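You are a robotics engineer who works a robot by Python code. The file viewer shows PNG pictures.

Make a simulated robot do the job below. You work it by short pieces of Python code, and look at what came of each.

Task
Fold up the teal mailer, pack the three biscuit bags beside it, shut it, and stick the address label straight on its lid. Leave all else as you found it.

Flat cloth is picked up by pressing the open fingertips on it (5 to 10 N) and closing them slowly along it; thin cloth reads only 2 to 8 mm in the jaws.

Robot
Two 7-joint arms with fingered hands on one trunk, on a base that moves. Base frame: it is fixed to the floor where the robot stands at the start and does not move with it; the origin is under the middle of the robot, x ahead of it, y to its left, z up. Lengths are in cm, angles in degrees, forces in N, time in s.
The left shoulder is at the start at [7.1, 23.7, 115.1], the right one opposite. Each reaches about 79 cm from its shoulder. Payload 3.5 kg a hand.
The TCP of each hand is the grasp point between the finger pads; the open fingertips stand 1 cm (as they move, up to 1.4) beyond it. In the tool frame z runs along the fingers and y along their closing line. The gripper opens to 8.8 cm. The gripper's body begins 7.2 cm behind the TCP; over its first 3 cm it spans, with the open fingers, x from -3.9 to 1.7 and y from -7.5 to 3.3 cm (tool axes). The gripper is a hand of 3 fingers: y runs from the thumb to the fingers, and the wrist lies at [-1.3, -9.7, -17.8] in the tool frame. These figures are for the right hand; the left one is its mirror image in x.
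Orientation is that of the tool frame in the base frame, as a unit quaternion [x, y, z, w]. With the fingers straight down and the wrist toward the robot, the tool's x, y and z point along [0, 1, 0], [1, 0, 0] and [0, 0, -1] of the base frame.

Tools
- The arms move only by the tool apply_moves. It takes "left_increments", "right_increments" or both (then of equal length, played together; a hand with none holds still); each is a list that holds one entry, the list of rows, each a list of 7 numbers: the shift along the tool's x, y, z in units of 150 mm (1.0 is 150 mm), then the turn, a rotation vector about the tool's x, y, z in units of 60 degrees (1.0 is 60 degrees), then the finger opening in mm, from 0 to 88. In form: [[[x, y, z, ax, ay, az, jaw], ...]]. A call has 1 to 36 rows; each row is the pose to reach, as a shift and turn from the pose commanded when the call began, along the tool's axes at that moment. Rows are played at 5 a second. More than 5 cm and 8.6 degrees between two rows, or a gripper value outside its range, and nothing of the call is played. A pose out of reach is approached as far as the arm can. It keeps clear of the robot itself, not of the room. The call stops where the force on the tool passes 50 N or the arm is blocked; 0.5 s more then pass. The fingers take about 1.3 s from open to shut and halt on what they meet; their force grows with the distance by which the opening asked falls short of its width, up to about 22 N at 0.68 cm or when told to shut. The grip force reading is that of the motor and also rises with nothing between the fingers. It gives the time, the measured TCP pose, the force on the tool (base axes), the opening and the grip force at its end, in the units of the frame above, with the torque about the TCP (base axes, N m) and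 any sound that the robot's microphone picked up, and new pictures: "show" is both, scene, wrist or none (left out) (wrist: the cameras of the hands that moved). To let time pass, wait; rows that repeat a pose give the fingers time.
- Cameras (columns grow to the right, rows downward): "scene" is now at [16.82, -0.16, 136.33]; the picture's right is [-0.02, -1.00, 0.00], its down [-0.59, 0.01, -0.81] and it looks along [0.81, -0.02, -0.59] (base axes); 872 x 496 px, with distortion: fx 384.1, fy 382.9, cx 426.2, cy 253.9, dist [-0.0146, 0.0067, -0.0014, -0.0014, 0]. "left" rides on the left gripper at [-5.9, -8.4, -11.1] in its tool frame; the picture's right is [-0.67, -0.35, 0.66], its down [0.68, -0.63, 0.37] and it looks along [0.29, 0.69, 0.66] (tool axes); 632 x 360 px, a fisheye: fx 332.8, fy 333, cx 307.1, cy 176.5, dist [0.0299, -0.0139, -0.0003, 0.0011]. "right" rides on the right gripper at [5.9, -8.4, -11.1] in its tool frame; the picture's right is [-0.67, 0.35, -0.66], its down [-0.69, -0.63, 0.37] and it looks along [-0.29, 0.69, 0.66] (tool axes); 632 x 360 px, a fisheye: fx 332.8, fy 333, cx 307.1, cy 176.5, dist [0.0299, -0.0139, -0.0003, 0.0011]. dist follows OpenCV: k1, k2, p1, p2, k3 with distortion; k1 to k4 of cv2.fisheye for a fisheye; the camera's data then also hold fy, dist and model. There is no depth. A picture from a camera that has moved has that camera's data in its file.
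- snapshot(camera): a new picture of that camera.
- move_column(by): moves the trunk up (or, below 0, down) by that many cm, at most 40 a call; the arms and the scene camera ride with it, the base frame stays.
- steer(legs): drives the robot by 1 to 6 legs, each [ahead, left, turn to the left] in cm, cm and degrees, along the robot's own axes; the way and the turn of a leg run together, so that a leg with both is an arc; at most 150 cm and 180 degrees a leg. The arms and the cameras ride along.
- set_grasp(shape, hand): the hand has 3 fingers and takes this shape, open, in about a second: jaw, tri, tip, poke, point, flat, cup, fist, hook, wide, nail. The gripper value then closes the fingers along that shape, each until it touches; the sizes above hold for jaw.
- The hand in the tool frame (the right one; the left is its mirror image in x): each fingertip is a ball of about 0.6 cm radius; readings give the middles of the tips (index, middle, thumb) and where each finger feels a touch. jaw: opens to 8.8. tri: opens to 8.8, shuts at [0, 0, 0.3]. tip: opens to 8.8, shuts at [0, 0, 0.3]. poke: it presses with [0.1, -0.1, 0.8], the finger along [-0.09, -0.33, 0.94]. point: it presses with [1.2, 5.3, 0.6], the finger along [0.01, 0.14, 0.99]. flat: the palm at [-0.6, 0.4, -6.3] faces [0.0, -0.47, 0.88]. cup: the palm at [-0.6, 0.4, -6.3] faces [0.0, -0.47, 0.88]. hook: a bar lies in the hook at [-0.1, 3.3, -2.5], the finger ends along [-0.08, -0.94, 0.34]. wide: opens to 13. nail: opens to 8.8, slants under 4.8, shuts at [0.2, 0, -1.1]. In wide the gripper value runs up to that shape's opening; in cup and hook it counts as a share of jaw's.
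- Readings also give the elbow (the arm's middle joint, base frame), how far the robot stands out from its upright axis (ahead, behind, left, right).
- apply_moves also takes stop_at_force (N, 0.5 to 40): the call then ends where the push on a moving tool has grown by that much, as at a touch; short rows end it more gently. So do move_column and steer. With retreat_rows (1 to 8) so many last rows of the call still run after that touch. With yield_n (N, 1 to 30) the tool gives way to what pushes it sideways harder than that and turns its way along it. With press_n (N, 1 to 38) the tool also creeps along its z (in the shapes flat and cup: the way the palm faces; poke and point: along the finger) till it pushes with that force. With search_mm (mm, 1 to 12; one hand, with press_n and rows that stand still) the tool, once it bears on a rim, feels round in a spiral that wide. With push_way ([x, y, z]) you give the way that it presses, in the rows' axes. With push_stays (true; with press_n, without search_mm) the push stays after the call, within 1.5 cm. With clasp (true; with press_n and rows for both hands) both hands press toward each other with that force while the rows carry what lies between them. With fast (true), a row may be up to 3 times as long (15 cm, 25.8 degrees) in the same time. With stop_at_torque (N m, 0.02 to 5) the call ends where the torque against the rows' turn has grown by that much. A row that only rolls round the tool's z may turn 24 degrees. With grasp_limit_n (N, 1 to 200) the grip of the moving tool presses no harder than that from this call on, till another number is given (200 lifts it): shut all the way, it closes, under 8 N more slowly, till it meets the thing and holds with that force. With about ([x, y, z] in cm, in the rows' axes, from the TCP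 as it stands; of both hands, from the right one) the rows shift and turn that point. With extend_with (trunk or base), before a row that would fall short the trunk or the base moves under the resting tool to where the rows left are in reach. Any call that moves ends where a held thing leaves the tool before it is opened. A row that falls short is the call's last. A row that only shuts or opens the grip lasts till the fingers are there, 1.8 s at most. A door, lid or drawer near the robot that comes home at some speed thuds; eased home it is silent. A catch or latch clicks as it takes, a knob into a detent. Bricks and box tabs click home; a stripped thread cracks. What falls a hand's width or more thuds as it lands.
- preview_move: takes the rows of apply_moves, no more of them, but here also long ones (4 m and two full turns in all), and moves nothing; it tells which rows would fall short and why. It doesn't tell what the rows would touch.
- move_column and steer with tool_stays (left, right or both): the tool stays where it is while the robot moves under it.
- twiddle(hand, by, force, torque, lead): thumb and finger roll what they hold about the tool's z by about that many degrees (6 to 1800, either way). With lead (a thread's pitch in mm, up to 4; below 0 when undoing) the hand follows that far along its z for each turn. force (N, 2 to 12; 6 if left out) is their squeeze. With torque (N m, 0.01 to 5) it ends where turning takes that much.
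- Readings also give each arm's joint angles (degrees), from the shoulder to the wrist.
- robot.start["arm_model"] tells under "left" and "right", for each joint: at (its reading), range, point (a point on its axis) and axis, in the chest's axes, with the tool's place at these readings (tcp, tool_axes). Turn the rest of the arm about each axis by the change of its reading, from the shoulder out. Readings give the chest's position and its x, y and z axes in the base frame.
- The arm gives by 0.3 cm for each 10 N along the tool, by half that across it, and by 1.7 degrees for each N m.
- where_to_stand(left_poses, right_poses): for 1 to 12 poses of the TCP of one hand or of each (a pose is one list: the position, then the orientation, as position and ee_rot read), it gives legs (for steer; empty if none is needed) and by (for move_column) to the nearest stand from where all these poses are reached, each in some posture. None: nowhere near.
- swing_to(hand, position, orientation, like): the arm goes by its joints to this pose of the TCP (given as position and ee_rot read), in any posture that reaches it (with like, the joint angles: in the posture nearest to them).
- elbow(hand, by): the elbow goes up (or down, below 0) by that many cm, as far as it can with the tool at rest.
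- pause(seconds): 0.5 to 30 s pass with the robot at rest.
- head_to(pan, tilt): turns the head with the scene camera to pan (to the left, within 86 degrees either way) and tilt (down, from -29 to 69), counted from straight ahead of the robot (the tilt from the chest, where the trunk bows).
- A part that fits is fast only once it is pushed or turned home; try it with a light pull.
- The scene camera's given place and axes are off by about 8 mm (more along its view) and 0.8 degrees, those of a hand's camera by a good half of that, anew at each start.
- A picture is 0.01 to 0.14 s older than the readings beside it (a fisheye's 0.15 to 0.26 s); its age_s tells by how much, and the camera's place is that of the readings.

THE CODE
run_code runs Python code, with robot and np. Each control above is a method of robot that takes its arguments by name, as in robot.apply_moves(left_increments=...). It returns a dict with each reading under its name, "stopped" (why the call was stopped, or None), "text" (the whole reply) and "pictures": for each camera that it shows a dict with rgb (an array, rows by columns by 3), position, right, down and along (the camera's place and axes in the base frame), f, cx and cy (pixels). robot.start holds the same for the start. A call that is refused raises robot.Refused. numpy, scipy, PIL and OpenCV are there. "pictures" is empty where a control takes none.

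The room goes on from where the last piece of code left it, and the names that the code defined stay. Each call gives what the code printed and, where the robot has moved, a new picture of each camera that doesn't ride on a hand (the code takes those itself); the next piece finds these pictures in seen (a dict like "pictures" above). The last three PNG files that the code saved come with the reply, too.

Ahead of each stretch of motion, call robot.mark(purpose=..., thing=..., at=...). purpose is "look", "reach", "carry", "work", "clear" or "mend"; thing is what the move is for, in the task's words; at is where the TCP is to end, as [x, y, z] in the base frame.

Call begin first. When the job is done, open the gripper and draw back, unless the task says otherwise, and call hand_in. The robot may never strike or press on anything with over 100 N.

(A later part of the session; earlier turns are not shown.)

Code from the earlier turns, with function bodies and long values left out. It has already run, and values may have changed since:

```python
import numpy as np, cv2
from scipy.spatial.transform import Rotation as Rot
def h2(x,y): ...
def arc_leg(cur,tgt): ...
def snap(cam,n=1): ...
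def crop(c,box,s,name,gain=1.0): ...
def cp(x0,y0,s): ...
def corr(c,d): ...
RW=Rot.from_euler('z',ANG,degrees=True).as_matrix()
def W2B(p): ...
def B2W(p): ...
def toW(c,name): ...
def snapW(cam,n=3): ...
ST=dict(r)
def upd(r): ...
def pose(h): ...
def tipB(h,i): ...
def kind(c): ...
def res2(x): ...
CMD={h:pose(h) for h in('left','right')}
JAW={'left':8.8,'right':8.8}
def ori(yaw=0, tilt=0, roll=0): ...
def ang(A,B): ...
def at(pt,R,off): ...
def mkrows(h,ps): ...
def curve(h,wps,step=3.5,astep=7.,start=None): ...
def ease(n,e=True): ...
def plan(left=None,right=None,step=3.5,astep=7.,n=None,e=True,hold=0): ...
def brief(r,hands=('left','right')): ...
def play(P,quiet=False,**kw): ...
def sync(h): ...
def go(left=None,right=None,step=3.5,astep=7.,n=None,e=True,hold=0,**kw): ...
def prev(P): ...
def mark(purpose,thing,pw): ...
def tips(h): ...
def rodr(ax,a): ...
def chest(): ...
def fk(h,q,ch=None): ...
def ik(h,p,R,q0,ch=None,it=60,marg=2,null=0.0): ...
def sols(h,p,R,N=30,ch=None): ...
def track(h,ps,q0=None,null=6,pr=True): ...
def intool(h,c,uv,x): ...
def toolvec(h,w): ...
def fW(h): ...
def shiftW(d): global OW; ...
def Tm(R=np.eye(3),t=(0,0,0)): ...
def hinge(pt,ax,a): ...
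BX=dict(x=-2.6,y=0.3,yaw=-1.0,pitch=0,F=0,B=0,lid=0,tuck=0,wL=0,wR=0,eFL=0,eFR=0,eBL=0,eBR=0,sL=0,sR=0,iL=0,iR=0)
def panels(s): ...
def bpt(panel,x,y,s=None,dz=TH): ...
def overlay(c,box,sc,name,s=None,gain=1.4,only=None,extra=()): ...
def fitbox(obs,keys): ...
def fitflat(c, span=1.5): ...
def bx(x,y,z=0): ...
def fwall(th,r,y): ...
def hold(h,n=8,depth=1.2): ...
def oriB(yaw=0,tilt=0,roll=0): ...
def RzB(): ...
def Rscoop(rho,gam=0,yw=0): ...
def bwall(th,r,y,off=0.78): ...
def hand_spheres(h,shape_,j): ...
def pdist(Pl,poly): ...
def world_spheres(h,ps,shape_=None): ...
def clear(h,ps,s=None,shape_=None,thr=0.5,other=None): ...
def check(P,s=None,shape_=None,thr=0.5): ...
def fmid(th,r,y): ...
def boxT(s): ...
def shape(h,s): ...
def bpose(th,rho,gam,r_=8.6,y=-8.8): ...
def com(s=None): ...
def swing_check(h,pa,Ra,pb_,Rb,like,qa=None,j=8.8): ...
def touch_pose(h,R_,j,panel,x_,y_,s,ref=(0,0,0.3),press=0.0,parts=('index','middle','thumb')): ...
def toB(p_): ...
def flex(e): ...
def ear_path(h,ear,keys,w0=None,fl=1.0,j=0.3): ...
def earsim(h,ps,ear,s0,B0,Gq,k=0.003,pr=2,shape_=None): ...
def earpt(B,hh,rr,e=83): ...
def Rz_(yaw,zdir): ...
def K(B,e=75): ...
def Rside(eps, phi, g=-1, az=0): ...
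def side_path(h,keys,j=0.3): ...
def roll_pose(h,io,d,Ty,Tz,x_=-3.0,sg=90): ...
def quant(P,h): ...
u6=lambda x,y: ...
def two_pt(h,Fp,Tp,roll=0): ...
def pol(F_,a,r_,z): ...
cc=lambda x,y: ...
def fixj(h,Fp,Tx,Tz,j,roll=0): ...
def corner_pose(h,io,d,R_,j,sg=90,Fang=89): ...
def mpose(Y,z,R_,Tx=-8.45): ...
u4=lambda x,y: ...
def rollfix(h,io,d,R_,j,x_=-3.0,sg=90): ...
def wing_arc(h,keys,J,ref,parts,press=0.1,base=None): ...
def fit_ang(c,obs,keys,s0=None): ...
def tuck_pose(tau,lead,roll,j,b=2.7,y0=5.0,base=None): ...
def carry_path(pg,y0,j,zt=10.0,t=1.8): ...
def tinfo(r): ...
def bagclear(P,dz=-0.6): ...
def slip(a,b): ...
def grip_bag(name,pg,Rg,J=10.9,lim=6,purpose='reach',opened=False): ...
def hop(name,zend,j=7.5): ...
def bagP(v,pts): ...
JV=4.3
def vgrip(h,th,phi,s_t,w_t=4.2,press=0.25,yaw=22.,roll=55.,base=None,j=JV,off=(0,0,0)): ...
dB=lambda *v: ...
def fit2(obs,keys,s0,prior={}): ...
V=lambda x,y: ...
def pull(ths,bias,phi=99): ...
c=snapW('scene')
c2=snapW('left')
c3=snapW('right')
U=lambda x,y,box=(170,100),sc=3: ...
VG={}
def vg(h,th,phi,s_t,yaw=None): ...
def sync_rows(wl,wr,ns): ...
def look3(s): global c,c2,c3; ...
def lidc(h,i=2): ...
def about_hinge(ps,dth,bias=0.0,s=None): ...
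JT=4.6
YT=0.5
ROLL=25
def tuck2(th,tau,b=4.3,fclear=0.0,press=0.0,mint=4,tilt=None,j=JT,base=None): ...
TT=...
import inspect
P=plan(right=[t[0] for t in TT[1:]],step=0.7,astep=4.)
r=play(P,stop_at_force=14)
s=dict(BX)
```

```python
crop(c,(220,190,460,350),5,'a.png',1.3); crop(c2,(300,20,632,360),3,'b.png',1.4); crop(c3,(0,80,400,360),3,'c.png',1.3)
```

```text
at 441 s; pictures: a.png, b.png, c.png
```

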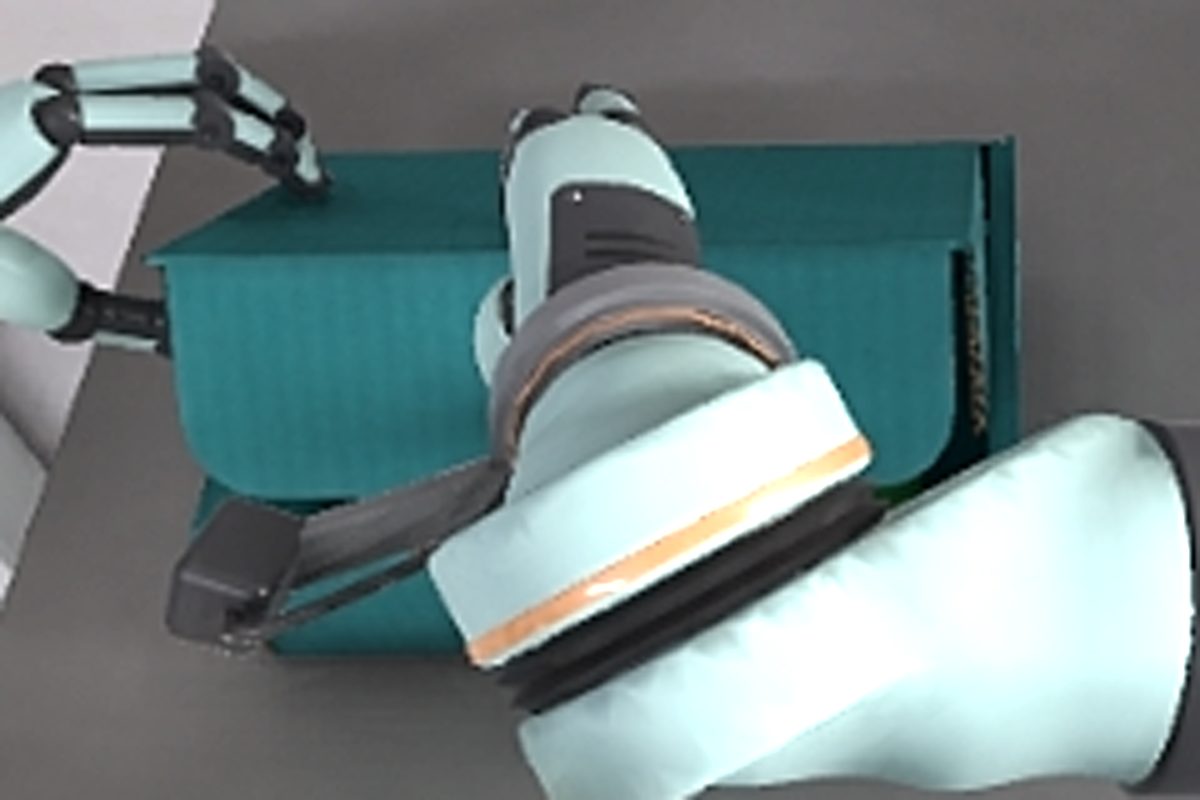

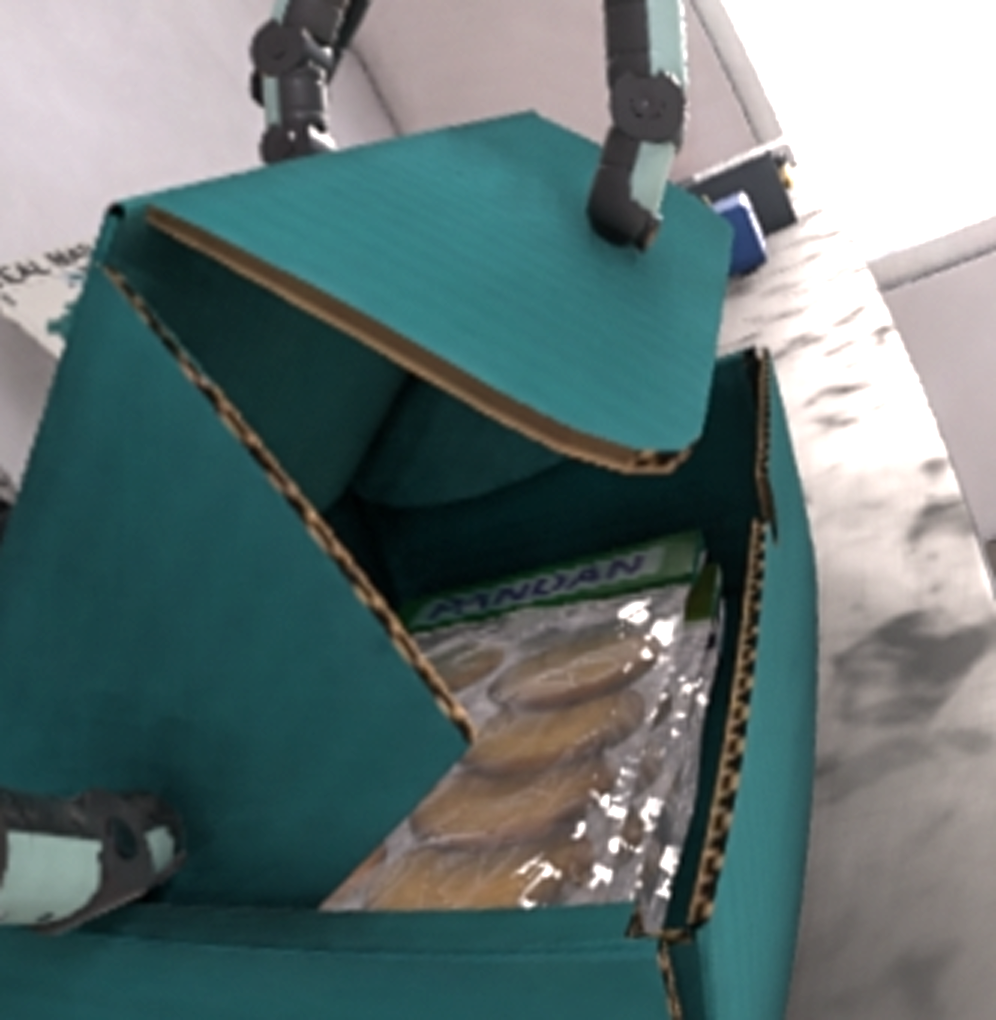

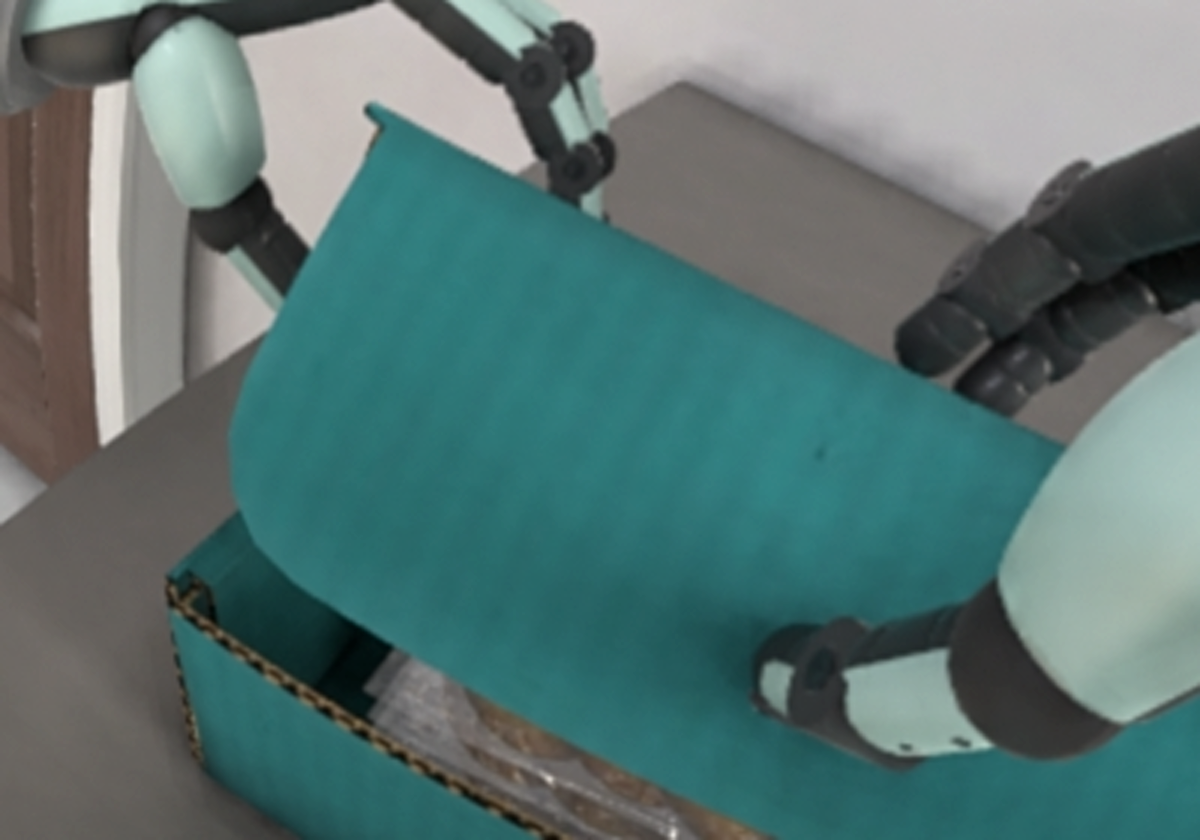

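```python
Us=lambda x,y:(220+(x+.5)/5-.5,190+(y+.5)/5-.5)
Ul=lambda x,y:(300+(x+.5)/3-.5,20+(y+.5)/3-.5)
Ur=lambda x,y:(0+(x+.5)/3-.5,80+(y+.5)/3-.5)
obs=[(c,Us(147,260),'lid',30,10.9,0),(c,Us(968,240),'lid',30,-10.9,0),(c,Us(1014,137),'sR',7.65,-19.4,0),(c,Us(275,655),'base',-7.7,12,0),
(c2,Ul(115,207),'lid',30,10.9,0.1),(c2,Ul(533,112),'lid',30,-10.9,0),(c2,Ul(762,350),'F',-15,-11.7,0.1),(c2,Ul(700,930),'F',-15,11.7,0.1),
(c2,Ul(600,455),'tuck',35,10.6,0.1),(c2,Ul(700,440),'tuck',36.7,8.7,0.0),(c2,Ul(732,235),'tuck',36.7,-8.7,0.0),(c2,Ul(470,738),'wL',27.1,17.3,0.1),
(c3,Ur(368,105),'lid',30,10.9,0.1),(c3,Ur(170,595),'F',-15,11.7,0.1),(c3,Ur(203,765),'base',-7.7,12,0)]
s=fit2(obs,['x','y','yaw','lid','tuck','wL'],dict(BX,lid=56,tuck=85,x=-5,yaw=1))
look3(s)
T,G=panels(s)
for k in('lid','tuck'): print(k,((tips('right')-T[k][:3,3])@T[k][:3,:3]).round(2))
print('wL',((tips('left')-T['wL'][:3,3])@T['wL'][:3,:3]).round(2))
print('lid',((tips('left')-T['lid'][:3,3])@T['lid'][:3,:3]).round(2))
```

```text
{'x': -4.9, 'y': 10.5, 'yaw': 1.1, 'lid': 56.3, 'tuck': 82.5, 'wL': 95.3} [ 0.9  0.2 -0.6  0.2 -1.4  1.2  0.5  2.3  0.5  3.5 -0.8  1.3  0.1  0.3
  1.3  0.5 -4.4 -1.4  2.2  0.9  0.5 -0.7  0.6  0.2  1.3  0.6  0.5  0.7
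  0.3  0.9]
lid [[28.02  1.21 -0.74]
 [27.63 -0.   -0.49]
 [31.19  1.24  4.32]]
tuck [[28.88  1.21  1.98]
 [29.08 -0.    2.39]
 [34.32  1.24 -0.51]]
wL [[23.21 10.45  2.24]
 [21.87 10.17  1.63]
 [22.94 14.79 -0.96]]
lid [[23.21  8.94 -0.62]
 [21.87  9.58 -0.84]
 [22.94 11.73  4.  ]]
at 441 s; pictures: a.png, b.png, c.png
```

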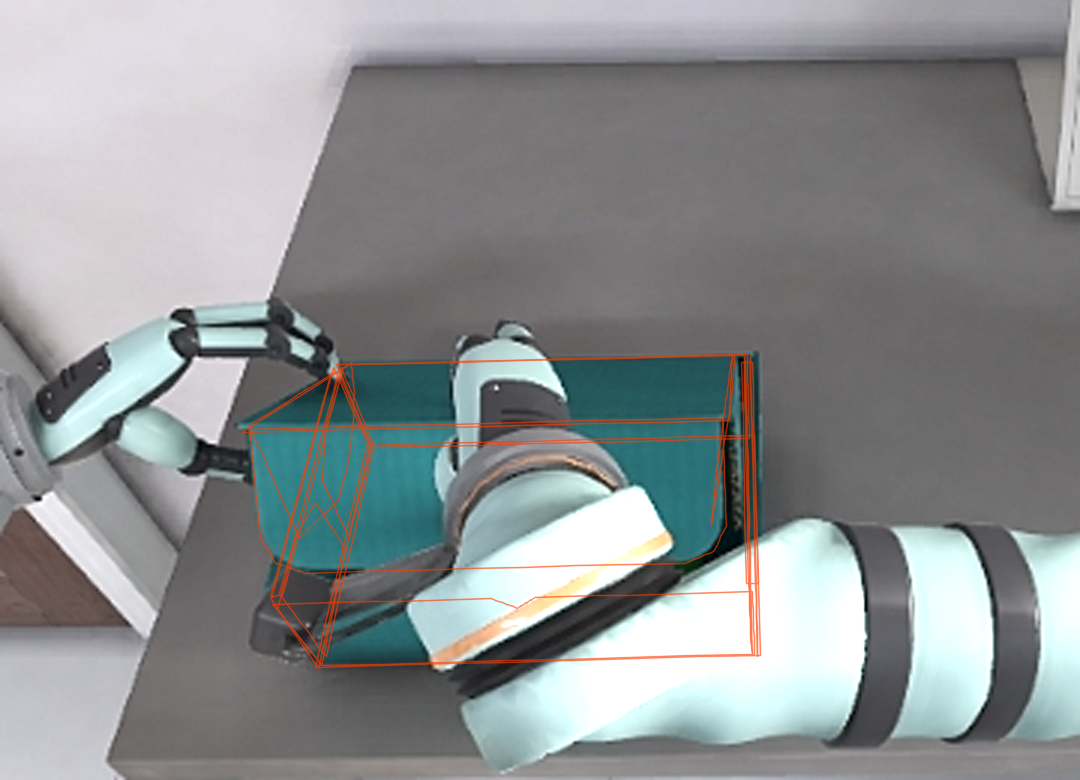

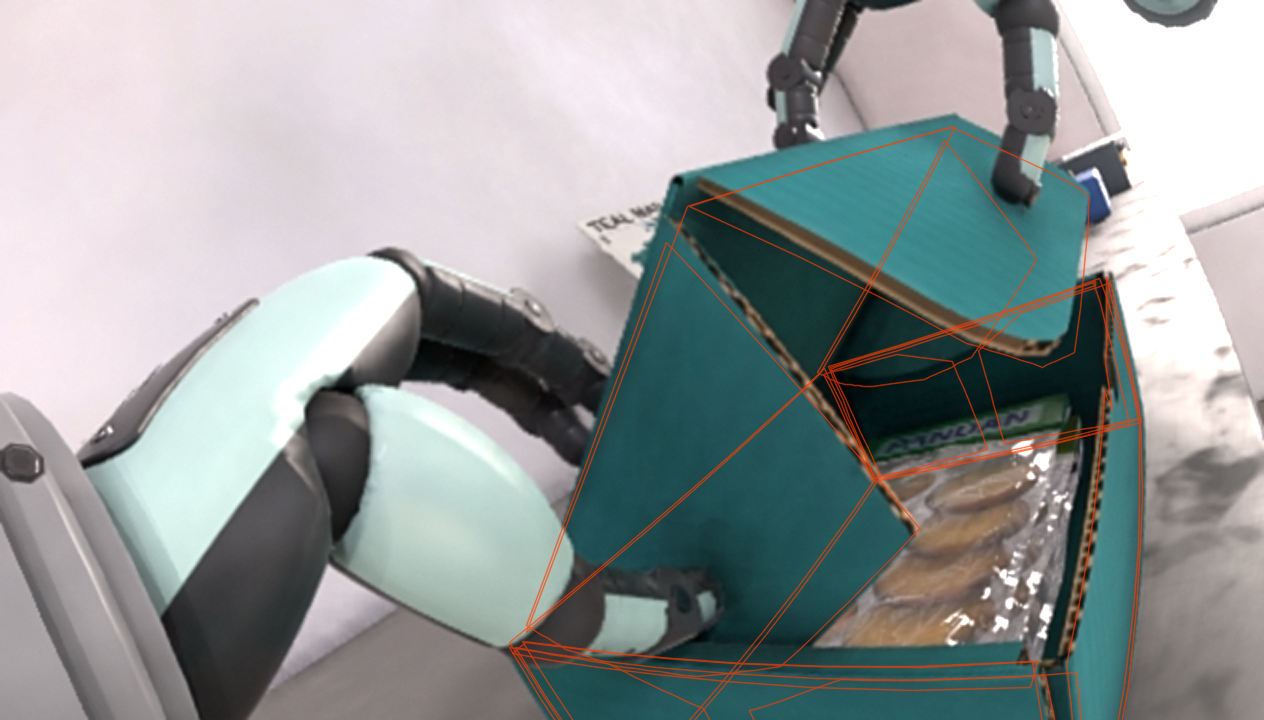

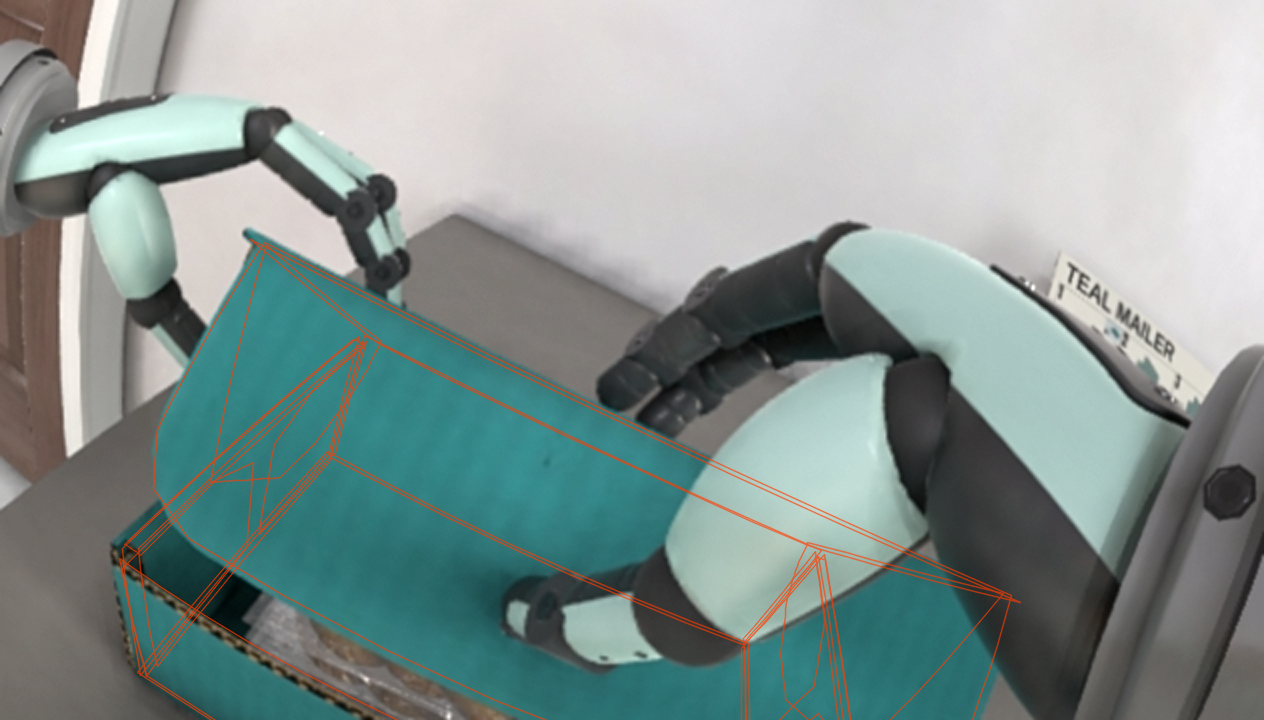

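```python
BX.update(s); BX['lid']=55.5; BX['tuck']=83.5; BX['wR']=92
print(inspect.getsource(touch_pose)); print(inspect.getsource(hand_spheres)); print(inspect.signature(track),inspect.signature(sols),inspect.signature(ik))
print(np.round(np.array(ST['left_force'])@RW,1))
def backstop(tilt,roll,j,yc,z,gap=0.0):
    R_=oriB(-90,tilt,roll); n_,C_,r__=hand_spheres('left','wide',j); T,G=panels(BX)
    x=12.
    while x>6:
        p_=bx(x,yc,z); W_=p_+C_@R_.T
        d=np.minimum(*[pdist((W_-T[k][:3,3])@T[k][:3,:3],G[k])-r__ for k in('B','lid')])
        if d.min()<=gap: break
        x-=0.02
    return (p_,R_,j),{k:round(float(d[[i for i,q in enumerate(n_) if q==k]].min()),2) for k in set(n_)}
for tl,rl,j,z in[(0,0,7,6),(10,0,7,6),(15,0,6,5.5),(10,-5,7,6),(10,8,7,6),(20,0,5,5.5)]:
    ps,d=backstop(tl,rl,j,2.0,z); print(tl,rl,j,z,ps[0].round(2),d, np.linalg.norm(ps[0]+ps[1]@[1.3,-9.7,-17.8]-[-50,21.5,37]).round(1))
```

```text
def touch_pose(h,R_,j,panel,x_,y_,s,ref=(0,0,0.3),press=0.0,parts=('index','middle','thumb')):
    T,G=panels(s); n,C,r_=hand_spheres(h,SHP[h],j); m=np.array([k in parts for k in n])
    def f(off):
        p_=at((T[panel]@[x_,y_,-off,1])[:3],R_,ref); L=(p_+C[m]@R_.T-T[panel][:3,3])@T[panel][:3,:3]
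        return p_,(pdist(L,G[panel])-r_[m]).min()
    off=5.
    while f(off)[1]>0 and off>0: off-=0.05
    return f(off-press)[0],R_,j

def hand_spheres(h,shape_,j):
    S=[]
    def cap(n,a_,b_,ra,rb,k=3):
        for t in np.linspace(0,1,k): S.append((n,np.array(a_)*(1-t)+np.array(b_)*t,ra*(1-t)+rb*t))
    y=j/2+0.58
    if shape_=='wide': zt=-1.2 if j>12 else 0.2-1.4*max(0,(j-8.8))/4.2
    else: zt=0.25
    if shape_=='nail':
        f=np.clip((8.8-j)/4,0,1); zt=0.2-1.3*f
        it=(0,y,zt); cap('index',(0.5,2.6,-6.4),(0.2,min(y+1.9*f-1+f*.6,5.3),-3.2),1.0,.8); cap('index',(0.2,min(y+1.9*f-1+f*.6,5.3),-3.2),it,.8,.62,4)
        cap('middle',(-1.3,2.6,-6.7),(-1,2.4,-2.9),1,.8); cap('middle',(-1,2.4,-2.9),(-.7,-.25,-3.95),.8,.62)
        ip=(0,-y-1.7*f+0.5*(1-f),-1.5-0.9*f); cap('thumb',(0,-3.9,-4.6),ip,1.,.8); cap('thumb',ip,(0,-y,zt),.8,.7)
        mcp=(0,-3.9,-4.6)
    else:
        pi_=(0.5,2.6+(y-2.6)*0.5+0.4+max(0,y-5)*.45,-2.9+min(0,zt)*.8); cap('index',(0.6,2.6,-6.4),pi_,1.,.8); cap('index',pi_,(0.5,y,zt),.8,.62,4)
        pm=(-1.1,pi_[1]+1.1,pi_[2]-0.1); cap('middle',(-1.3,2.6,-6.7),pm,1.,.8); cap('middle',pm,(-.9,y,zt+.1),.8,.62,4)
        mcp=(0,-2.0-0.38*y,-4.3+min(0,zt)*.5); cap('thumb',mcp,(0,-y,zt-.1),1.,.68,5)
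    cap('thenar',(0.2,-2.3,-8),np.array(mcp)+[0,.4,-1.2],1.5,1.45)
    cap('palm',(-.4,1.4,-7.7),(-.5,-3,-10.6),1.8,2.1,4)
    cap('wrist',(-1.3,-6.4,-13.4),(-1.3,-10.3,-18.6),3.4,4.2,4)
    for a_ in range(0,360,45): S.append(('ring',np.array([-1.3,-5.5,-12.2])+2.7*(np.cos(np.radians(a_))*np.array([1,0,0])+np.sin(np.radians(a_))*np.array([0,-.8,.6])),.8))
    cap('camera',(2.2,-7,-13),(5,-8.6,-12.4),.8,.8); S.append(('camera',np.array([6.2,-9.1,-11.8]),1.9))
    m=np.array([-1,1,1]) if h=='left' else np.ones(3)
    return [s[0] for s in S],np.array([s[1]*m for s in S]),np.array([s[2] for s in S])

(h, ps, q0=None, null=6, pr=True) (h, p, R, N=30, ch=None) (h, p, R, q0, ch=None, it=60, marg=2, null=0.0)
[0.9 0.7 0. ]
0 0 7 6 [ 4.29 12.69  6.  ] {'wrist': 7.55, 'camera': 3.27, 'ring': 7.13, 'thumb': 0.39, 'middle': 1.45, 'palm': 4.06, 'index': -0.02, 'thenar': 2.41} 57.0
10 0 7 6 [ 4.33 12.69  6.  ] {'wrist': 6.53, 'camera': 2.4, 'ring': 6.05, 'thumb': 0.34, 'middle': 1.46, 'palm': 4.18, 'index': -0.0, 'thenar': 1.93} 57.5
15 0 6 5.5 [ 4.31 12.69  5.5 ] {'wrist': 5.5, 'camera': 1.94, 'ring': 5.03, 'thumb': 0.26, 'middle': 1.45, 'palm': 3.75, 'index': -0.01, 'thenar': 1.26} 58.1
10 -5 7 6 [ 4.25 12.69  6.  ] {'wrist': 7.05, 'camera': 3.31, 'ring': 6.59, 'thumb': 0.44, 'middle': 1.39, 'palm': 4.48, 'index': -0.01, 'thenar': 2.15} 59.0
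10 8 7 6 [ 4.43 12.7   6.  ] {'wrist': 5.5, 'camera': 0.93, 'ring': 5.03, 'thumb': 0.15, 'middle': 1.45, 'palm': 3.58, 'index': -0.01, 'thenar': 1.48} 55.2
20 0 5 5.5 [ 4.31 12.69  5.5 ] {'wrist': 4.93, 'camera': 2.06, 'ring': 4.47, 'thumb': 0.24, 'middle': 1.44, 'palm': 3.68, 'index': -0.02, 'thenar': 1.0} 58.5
at 441 s; pictures: none, as the robot has not moved
```

```python
def backstop(tilt,roll,j,yc,z,gap=0.0,yaw=-92.5):
    R_=oriB(yaw,tilt,roll); n_,C_,r__=hand_spheres('left','wide',j); T,G=panels(BX)
    x=12.
    while x>6:
        p_=bx(x,yc,z); W_=p_+C_@R_.T
        d=np.minimum(*[pdist((W_-T[k][:3,3])@T[k][:3,:3],G[k])-r__ for k in('B','lid')])
        if d.min()<=gap: break
        x-=0.02
    return (p_,R_,j),{k:round(float(d[[i for i,q in enumerate(n_) if q==k]].min()),2) for k in set(n_)}
BS,d=backstop(5,3,7,1.8,6.0,gap=0.15); print(BS[0],d)
sync('left')
p0,R0=CMD['left']
from scipy.spatial.transform import Slerp
sl=Slerp([0,1],Rot.from_matrix([R0,BS[1]])); Rm=lambda t:sl(t).as_matrix()
print(ang(R0,BS[1]))
wl=[(p0-R0[:,2]*2.5+[0,0,0.3],R0,4.4),(np.array([-1.5,22.8,14.5]),Rm(0.25),5.2),(np.array([3.0,18.5,14.0]),Rm(0.6),6.2),(np.array([5.4,14.0,10.5]),Rm(0.9),7),(BS[0]+dB(1.0,0,0.8),BS[1],7),BS]
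P=plan(left=wl,step=3.0,astep=7.5)
check(P,thr=0.8); r=prev(P); track('left',P['left'])
```

```text
[ 4.67512017 12.50132693  6.        ] {'wrist': 7.11, 'camera': 2.62, 'ring': 6.66, 'thumb': 0.76, 'middle': 1.58, 'palm': 4.1, 'index': 0.14, 'thenar': 2.31}
60.151446734450445
left 11 rows; near: {'index-lid': [0.2, 0, 10], 'index-B': [0.1, 10, 10], 'thumb-B': [0.8, 10, 10], 'thumb-lid': [0.8, 10, 10]}
every row is in reach
left fingertips at the last pose, as now bent (base frame): [[99.1, 51.6, 83.9], [100.4, 51.2, 83.9], [101.4, 56.4, 83.4]]
left maxerr 0.0 qend [ 65.  26. -24.  40. 112. -97. -54.] min [ 22.  25. -24.  34. 112. -99. -56.] max [ 69.  44.  -1.  84. 138. -70. -35.] elbow [-23.  28.  25.]
at 441 s; pictures: scene
```

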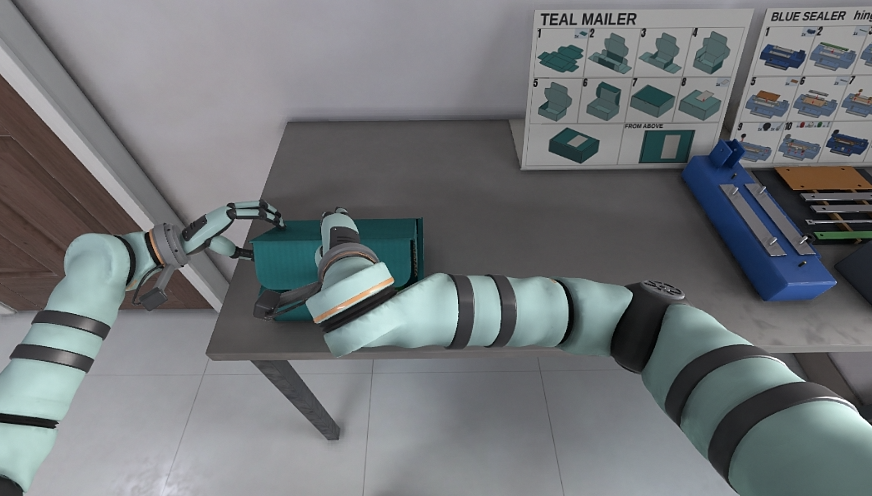

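```python
BS,d=backstop(5,3,7,1.8,6.0,gap=0.2,yaw=-87.5); print(BS[0],d)
sl=Slerp([0,1],Rot.from_matrix([R0,BS[1]])); Rm=lambda t:sl(t).as_matrix()
wl=[(p0-R0[:,2]*2.5+[0,0,0.3],R0,4.4),(np.array([-1.5,22.8,14.5]),Rm(0.25),5.2),(np.array([3.0,18.5,14.0]),Rm(0.6),6.2),(np.array([5.4,14.0,10.5]),Rm(0.9),7),(BS[0]+dB(1.0,0,0.8),BS[1],7),BS]
P=plan(left=wl,step=3.0,astep=7.5)
check(P,thr=0.8); r=prev(P)
print(CMD['right'][0]+CMD['right'][1]@[5.9,-8.4,-11.1])
assert 'every row is in reach' in r['text']
mark('reach','back wall of the mailer, to steady it',BS[0])
r=play(P)
print(tips('right').round(2),tips('left').round(2))
look3(BX)
```

```text
[ 4.43516666 12.4966033   6.        ] {'wrist': 6.57, 'camera': 1.84, 'ring': 6.1, 'thumb': 0.19, 'middle': 1.71, 'palm': 4.0, 'index': 0.24, 'thenar': 1.98}
left 11 rows; near: {'index-lid': [0.3, 0, 10], 'index-B': [0.2, 10, 10], 'thumb-B': [0.2, 10, 10], 'thumb-lid': [0.2, 10, 10]}
every row is in reach
left fingertips at the last pose, as now bent (base frame): [[99.1, 51.6, 83.9], [100.5, 51.2, 83.9], [101.0, 56.6, 83.4]]
[-22.1055704   12.79584169  23.80961599]
t 444.2 stopped: None
  left W [ 4.36 12.26  5.96] err [-0.08 -0.23 -0.04] 0.4 F [0.9 0.6 0.2] T [-0.03 -0.02  0.03] open 7.14 grip 0.1 q [62, 30, -31, 50, 114, -89, -48]
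   right_touch : [None, [-1.12, 2.66, 0.66], [-0.45, -3.23, 0.94]]
   left joints allow a turn about the tool's z of : [20.0, -80.0]
   stops so far : 1, the hardest at 51 N
[[ -6.99  11.73  15.85]
 [ -6.82  10.51  15.39]
 [-12.49  11.63  13.66]] [[ 4.16  8.08  6.04]
 [ 5.55  8.24  6.08]
 [ 4.03 16.28  5.33]]
at 444 s; pictures: scene, a.png, b.png, c.png
```

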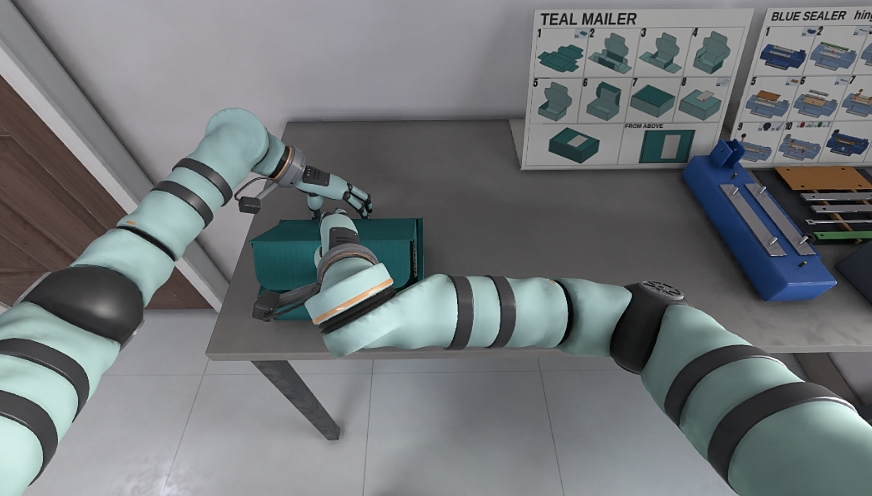

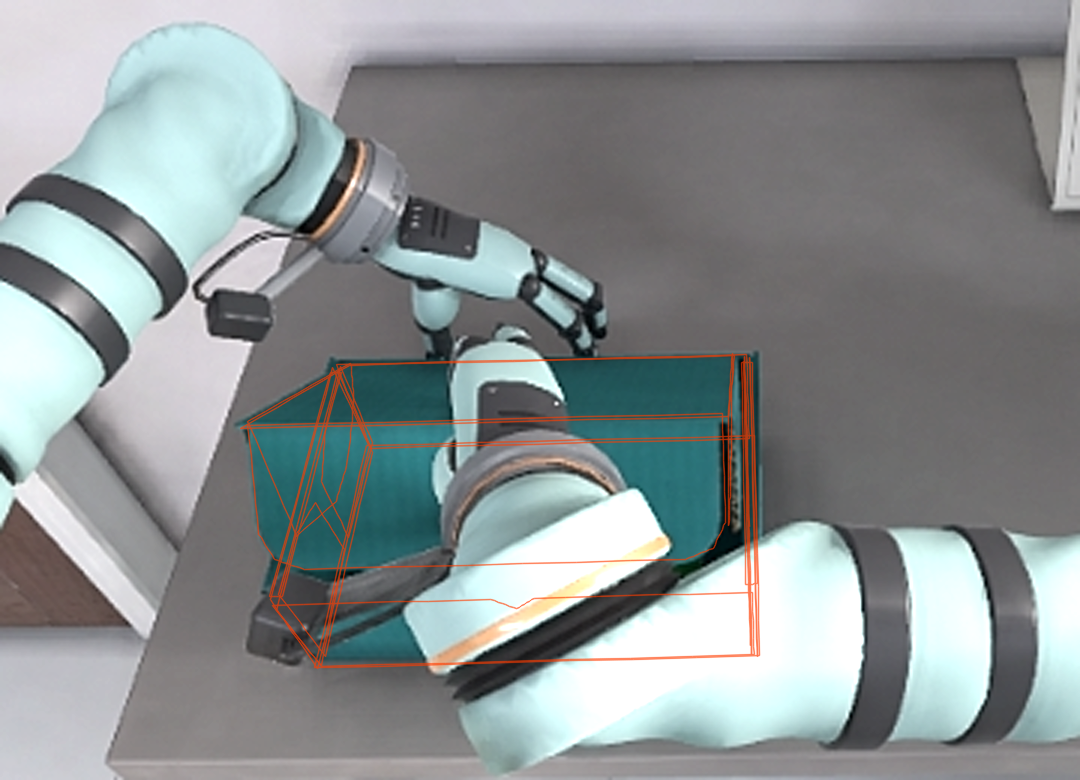

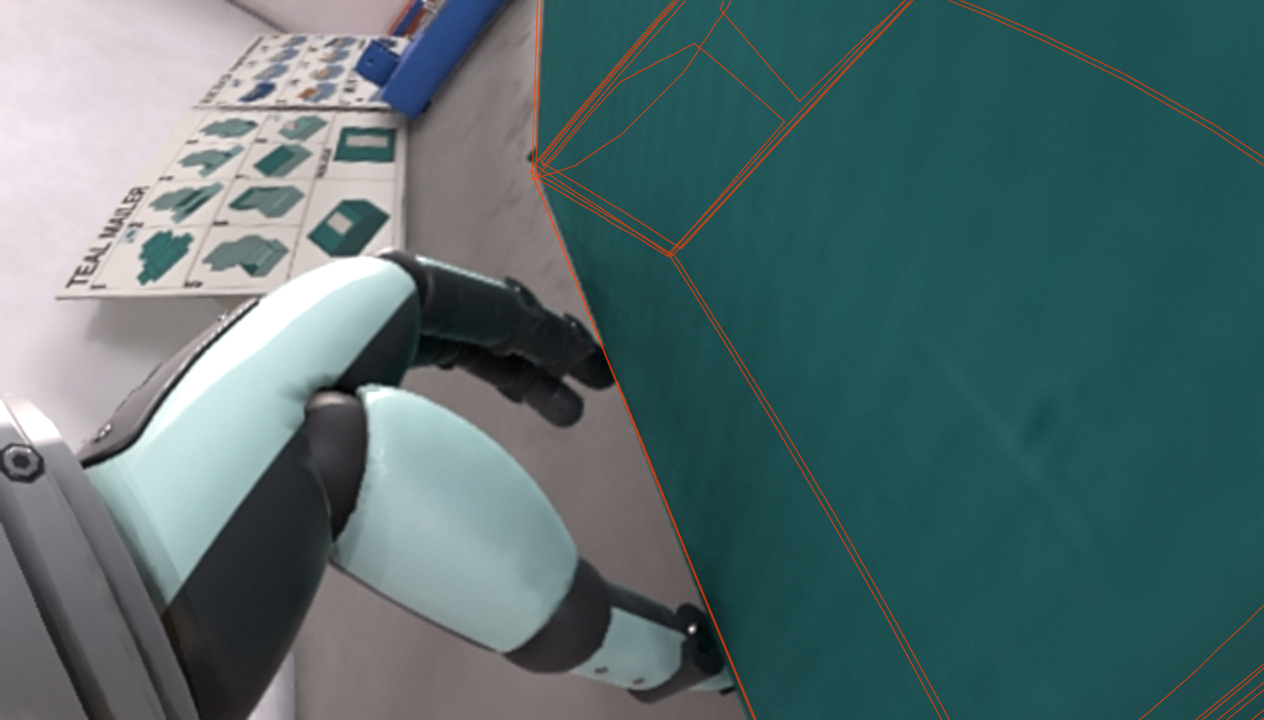

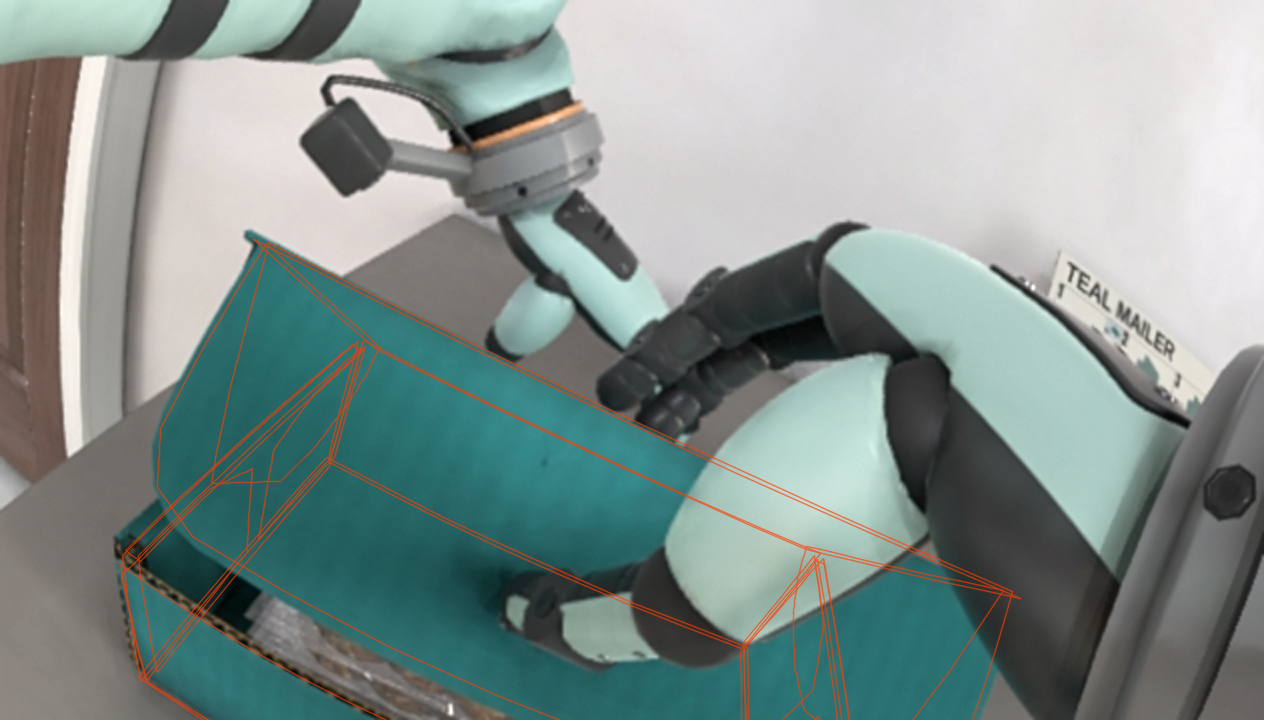

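```python
YT=1.2
ps0,s0,t0=tuck2(55.5,83.5,press=0.1,fclear=-0.1); print(ps0[0].round(2),t0,CMD['right'][0].round(2),ang(ps0[1],CMD['right'][1]))
base=dict(BX,x=BX['x']+0.2)
K=[tuck2(th,ta,press=pr,fclear=-0.1,base=base) for th,ta,pr in[(56,92,0.15),(56.5,100,0.2),(57,106,0.25)]]
for k in K: print(k[0][0].round(2),k[2])
P=plan(right=[k[0] for k in K],left=[(CMD['left'][0]+dB(-0.3,0,0),CMD['left'][1],7)],step=0.5,astep=3.)
print(len(P['right'])); r=prev(P)
```

```text
[-9.8  11.53 15.18] 24.0 [-9.78 11.43 15.15] 5.1897922243643535
[-9.25 11.54 14.66] 26.75
[-8.8  11.55 14.16] 27.5
[-8.39 11.56 13.77] 27.0
6
every row is in reach
left fingertips at the last pose, as now bent (base frame): [[98.4, 50.3, 84.0], [99.9, 49.9, 84.1], [101.1, 58.0, 83.3]]
right fingertips at the last pose, as now bent (base frame): [[90.5, 57.1, 92.9], [90.4, 55.8, 92.4], [85.4, 58.2, 90.1]]
at 444 s; pictures: scene
```

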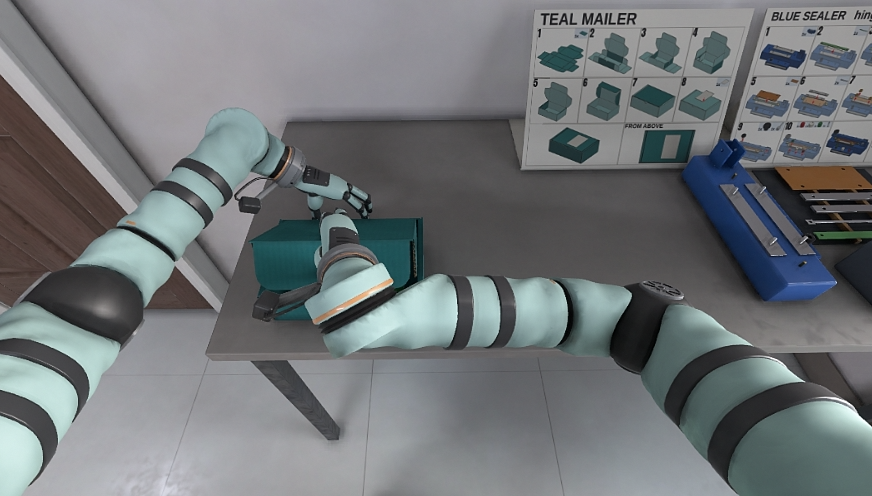

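```python
mark('work','tuck flap of the mailer lid',P['right'][-1][0])
r=play(P,stop_at_force=12)
print(tips('right').round(2),tips('left').round(2)); tinfo(r)
s=K[-1][1]; s.update(wL=92,wR=92)
look3(s)
```

```text
t 445.8 stopped: None
  left W [ 4.28 12.32  6.06] err [ 0.15 -0.17  0.06] 0.4 F [ 3.7 -1.6  0.6] T [ 0.04  0.07 -0.02] open 6.8 grip 0.1 q [62, 31, -31, 51, 114, -89, -47]
  right W [-8.27 11.32 13.85] err [ 0.12 -0.23  0.08] 0.3 F [-3.8  0.3  3.3] T [0.05 0.13 0.  ] open 4.55 grip 0.0 q [67, 17, -72, 104, 21, -91, 129]
   left_touch : [[-1.12, 4.0, -1.11], None, [-0.58, -4.29, -1.88]]
   right_touch : [None, None, [-0.08, -2.59, 0.67]]
   left joints allow a turn about the tool's z of : [20.0, -90.0]
   right joints allow a turn about the tool's z of : [50.0, -230.0]
   stops so far : 1, the hardest at 51 N
[[ -5.67  11.92  15.02]
 [ -5.36  10.72  14.58]
 [-10.79  11.52  12.3 ]] [[ 4.12  8.19  6.17]
 [ 5.48  8.3   6.18]
 [ 4.15 16.27  5.51]]
 tool tips [[0.45, 2.86, 0.36], [-0.86, 2.92, 0.33], [0.11, -2.94, 0.32]] z [15.02 14.58 12.3 ]
at 446 s; pictures: scene, a.png, b.png, c.png
```

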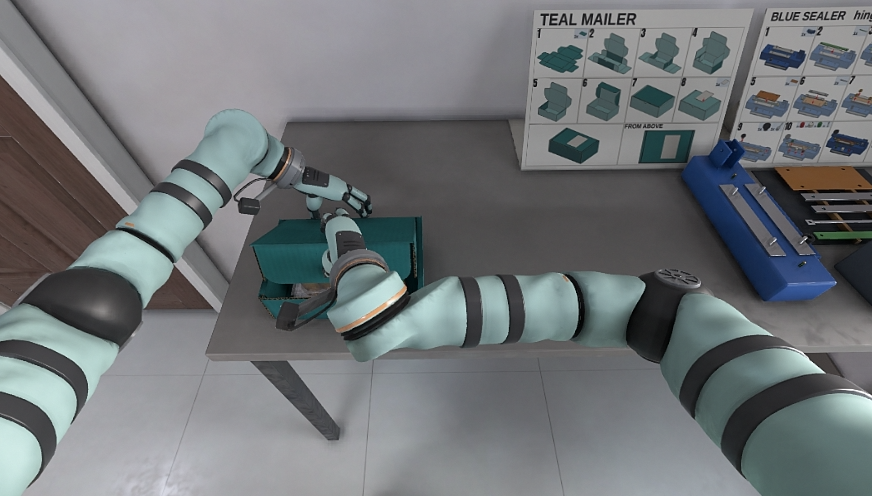

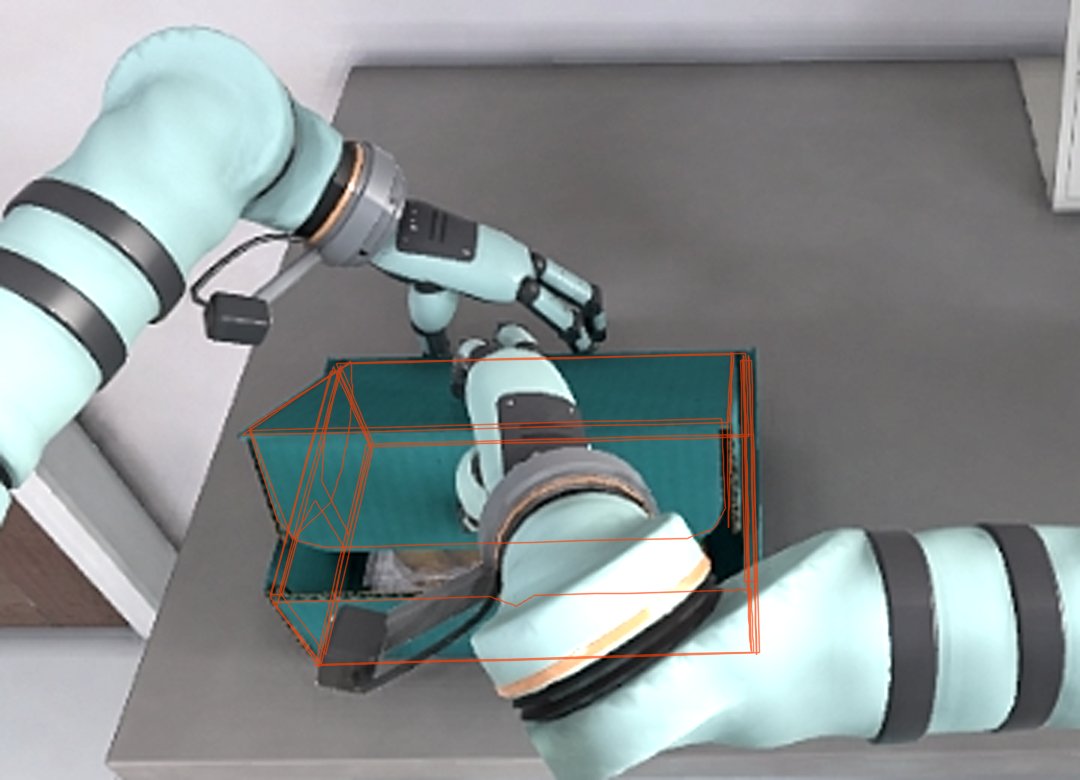

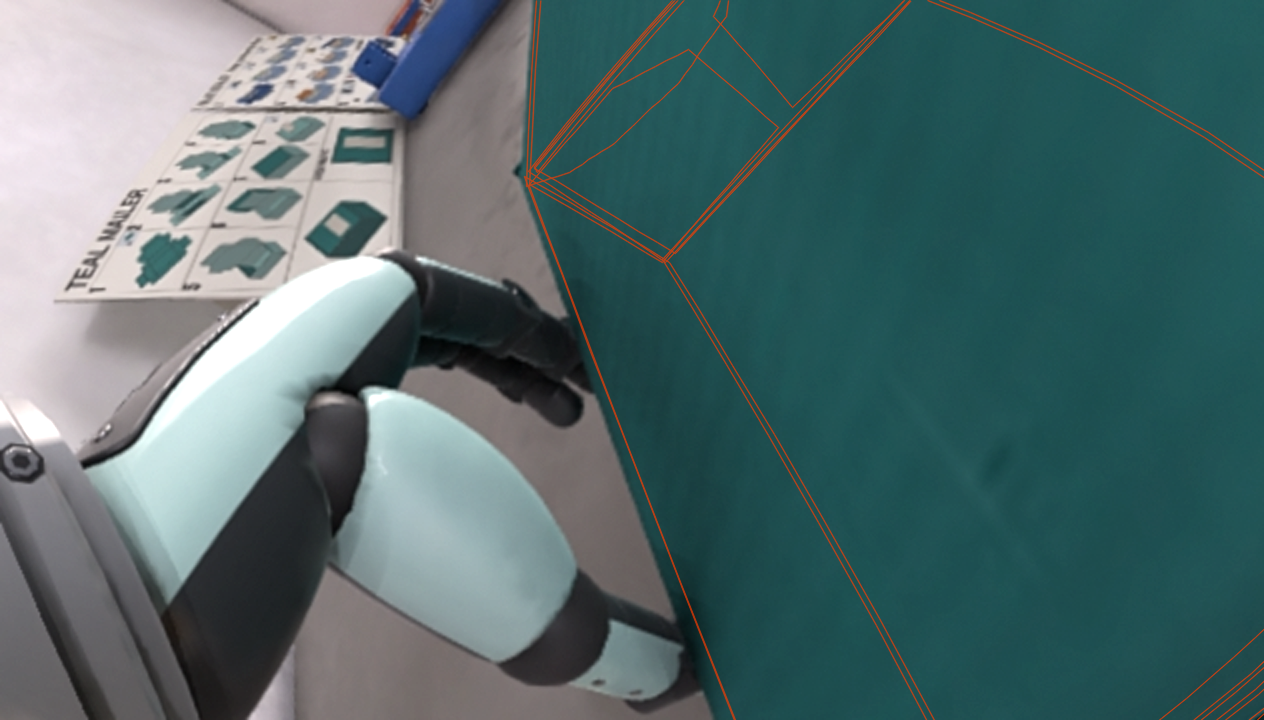

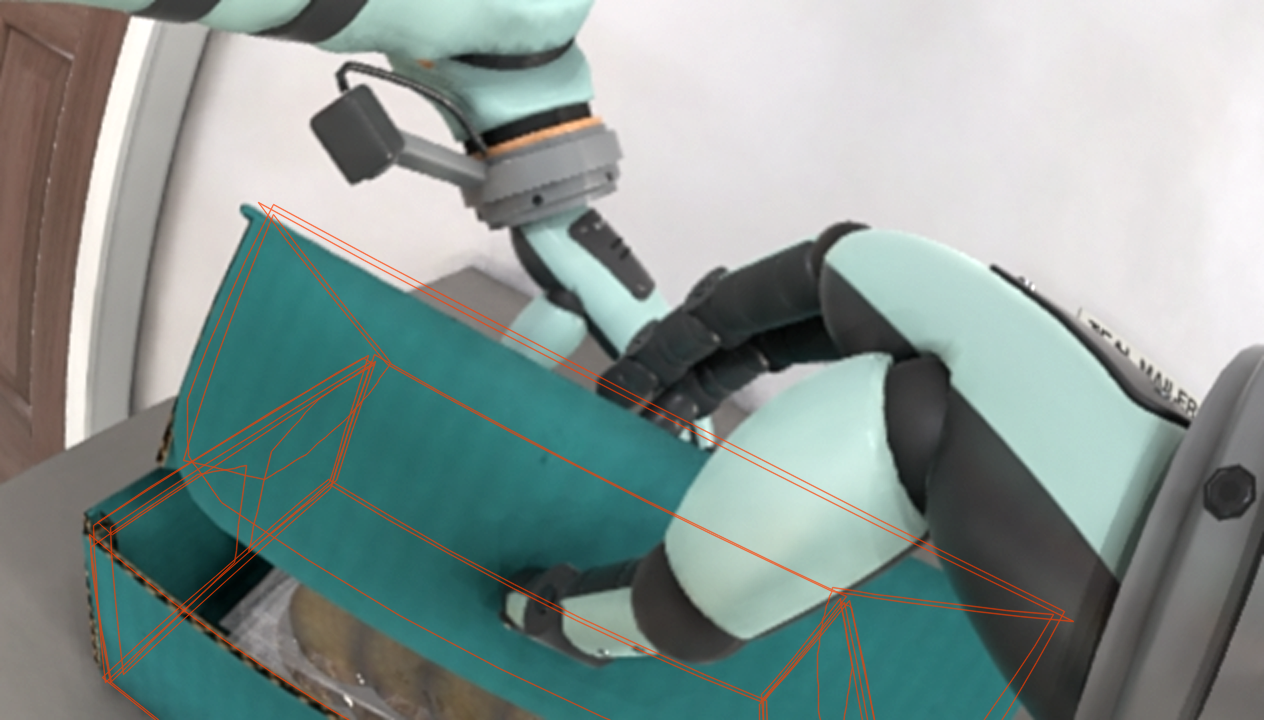

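```python
obs=[(c,U(240,435),'lid',30,10.9,0),(c,U(728,424),'lid',30,-10.9,0),(c,U(756,348),'sR',7.65,-19.4,0),(c,U(328,359),'sL',7.65,19.4,0),(c,U(266,594),'F',-15,11.7,0.1),
(c,U(310,550),'tuck',36.7,8.7,0.1),
(c3,V(243,207),'lid',30,10.9,0.1),(c3,V(87,520),'F',-15,11.7,0.1),(c3,V(101,672),'base',-7.7,12,0),(c3,V(226,535),'tuck',36.7,8.7,0.0)]
s=fit2(obs,['x','y','yaw','lid','tuck'],s)
T,G=panels(s)
for k in('lid','tuck'): print(k,((tips('right')-T[k][:3,3])@T[k][:3,:3]).round(2))
print('B',((tips('left')-T['B'][:3,3])@T['B'][:3,:3]).round(2))
o=bpt('lid',15,0,s,0.12); print('tip radius',np.linalg.norm(bpt('tuck',36.7,0,s,0)-o),'wall',np.linalg.norm(bpt('F',-15,0,s,0.25)-o))
crop(c,(230,190,450,340),5,'a.png',1.4); crop(c3,(0,80,400,360),3,'c.png',1.3)
```

```text
{'x': -4.3, 'y': 10.7, 'yaw': 0.6, 'lid': 59.4, 'tuck': 104.0} [ 0.2 -0.2 -1.7  0.5 -1.7  1.1 -0.1 -0.   0.8  0.9  4.4  1.   1.3  0.8
  0.6  0.2  0.6 -0.5 -2.7 -3.6]
lid [[26.91  1.2  -1.13]
 [26.42  0.   -0.93]
 [29.72  0.85  3.94]]
tuck [[29.52  1.2   3.42]
 [29.84  0.    3.85]
 [33.77  0.85 -0.53]]
B [[13.72 -2.62 -0.38]
 [13.78 -2.53 -1.74]
 [13.07  5.45 -0.52]]
tip radius 15.00358556192443 wall 15.935558932767888
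at 446 s; pictures: a.png, c.png
```

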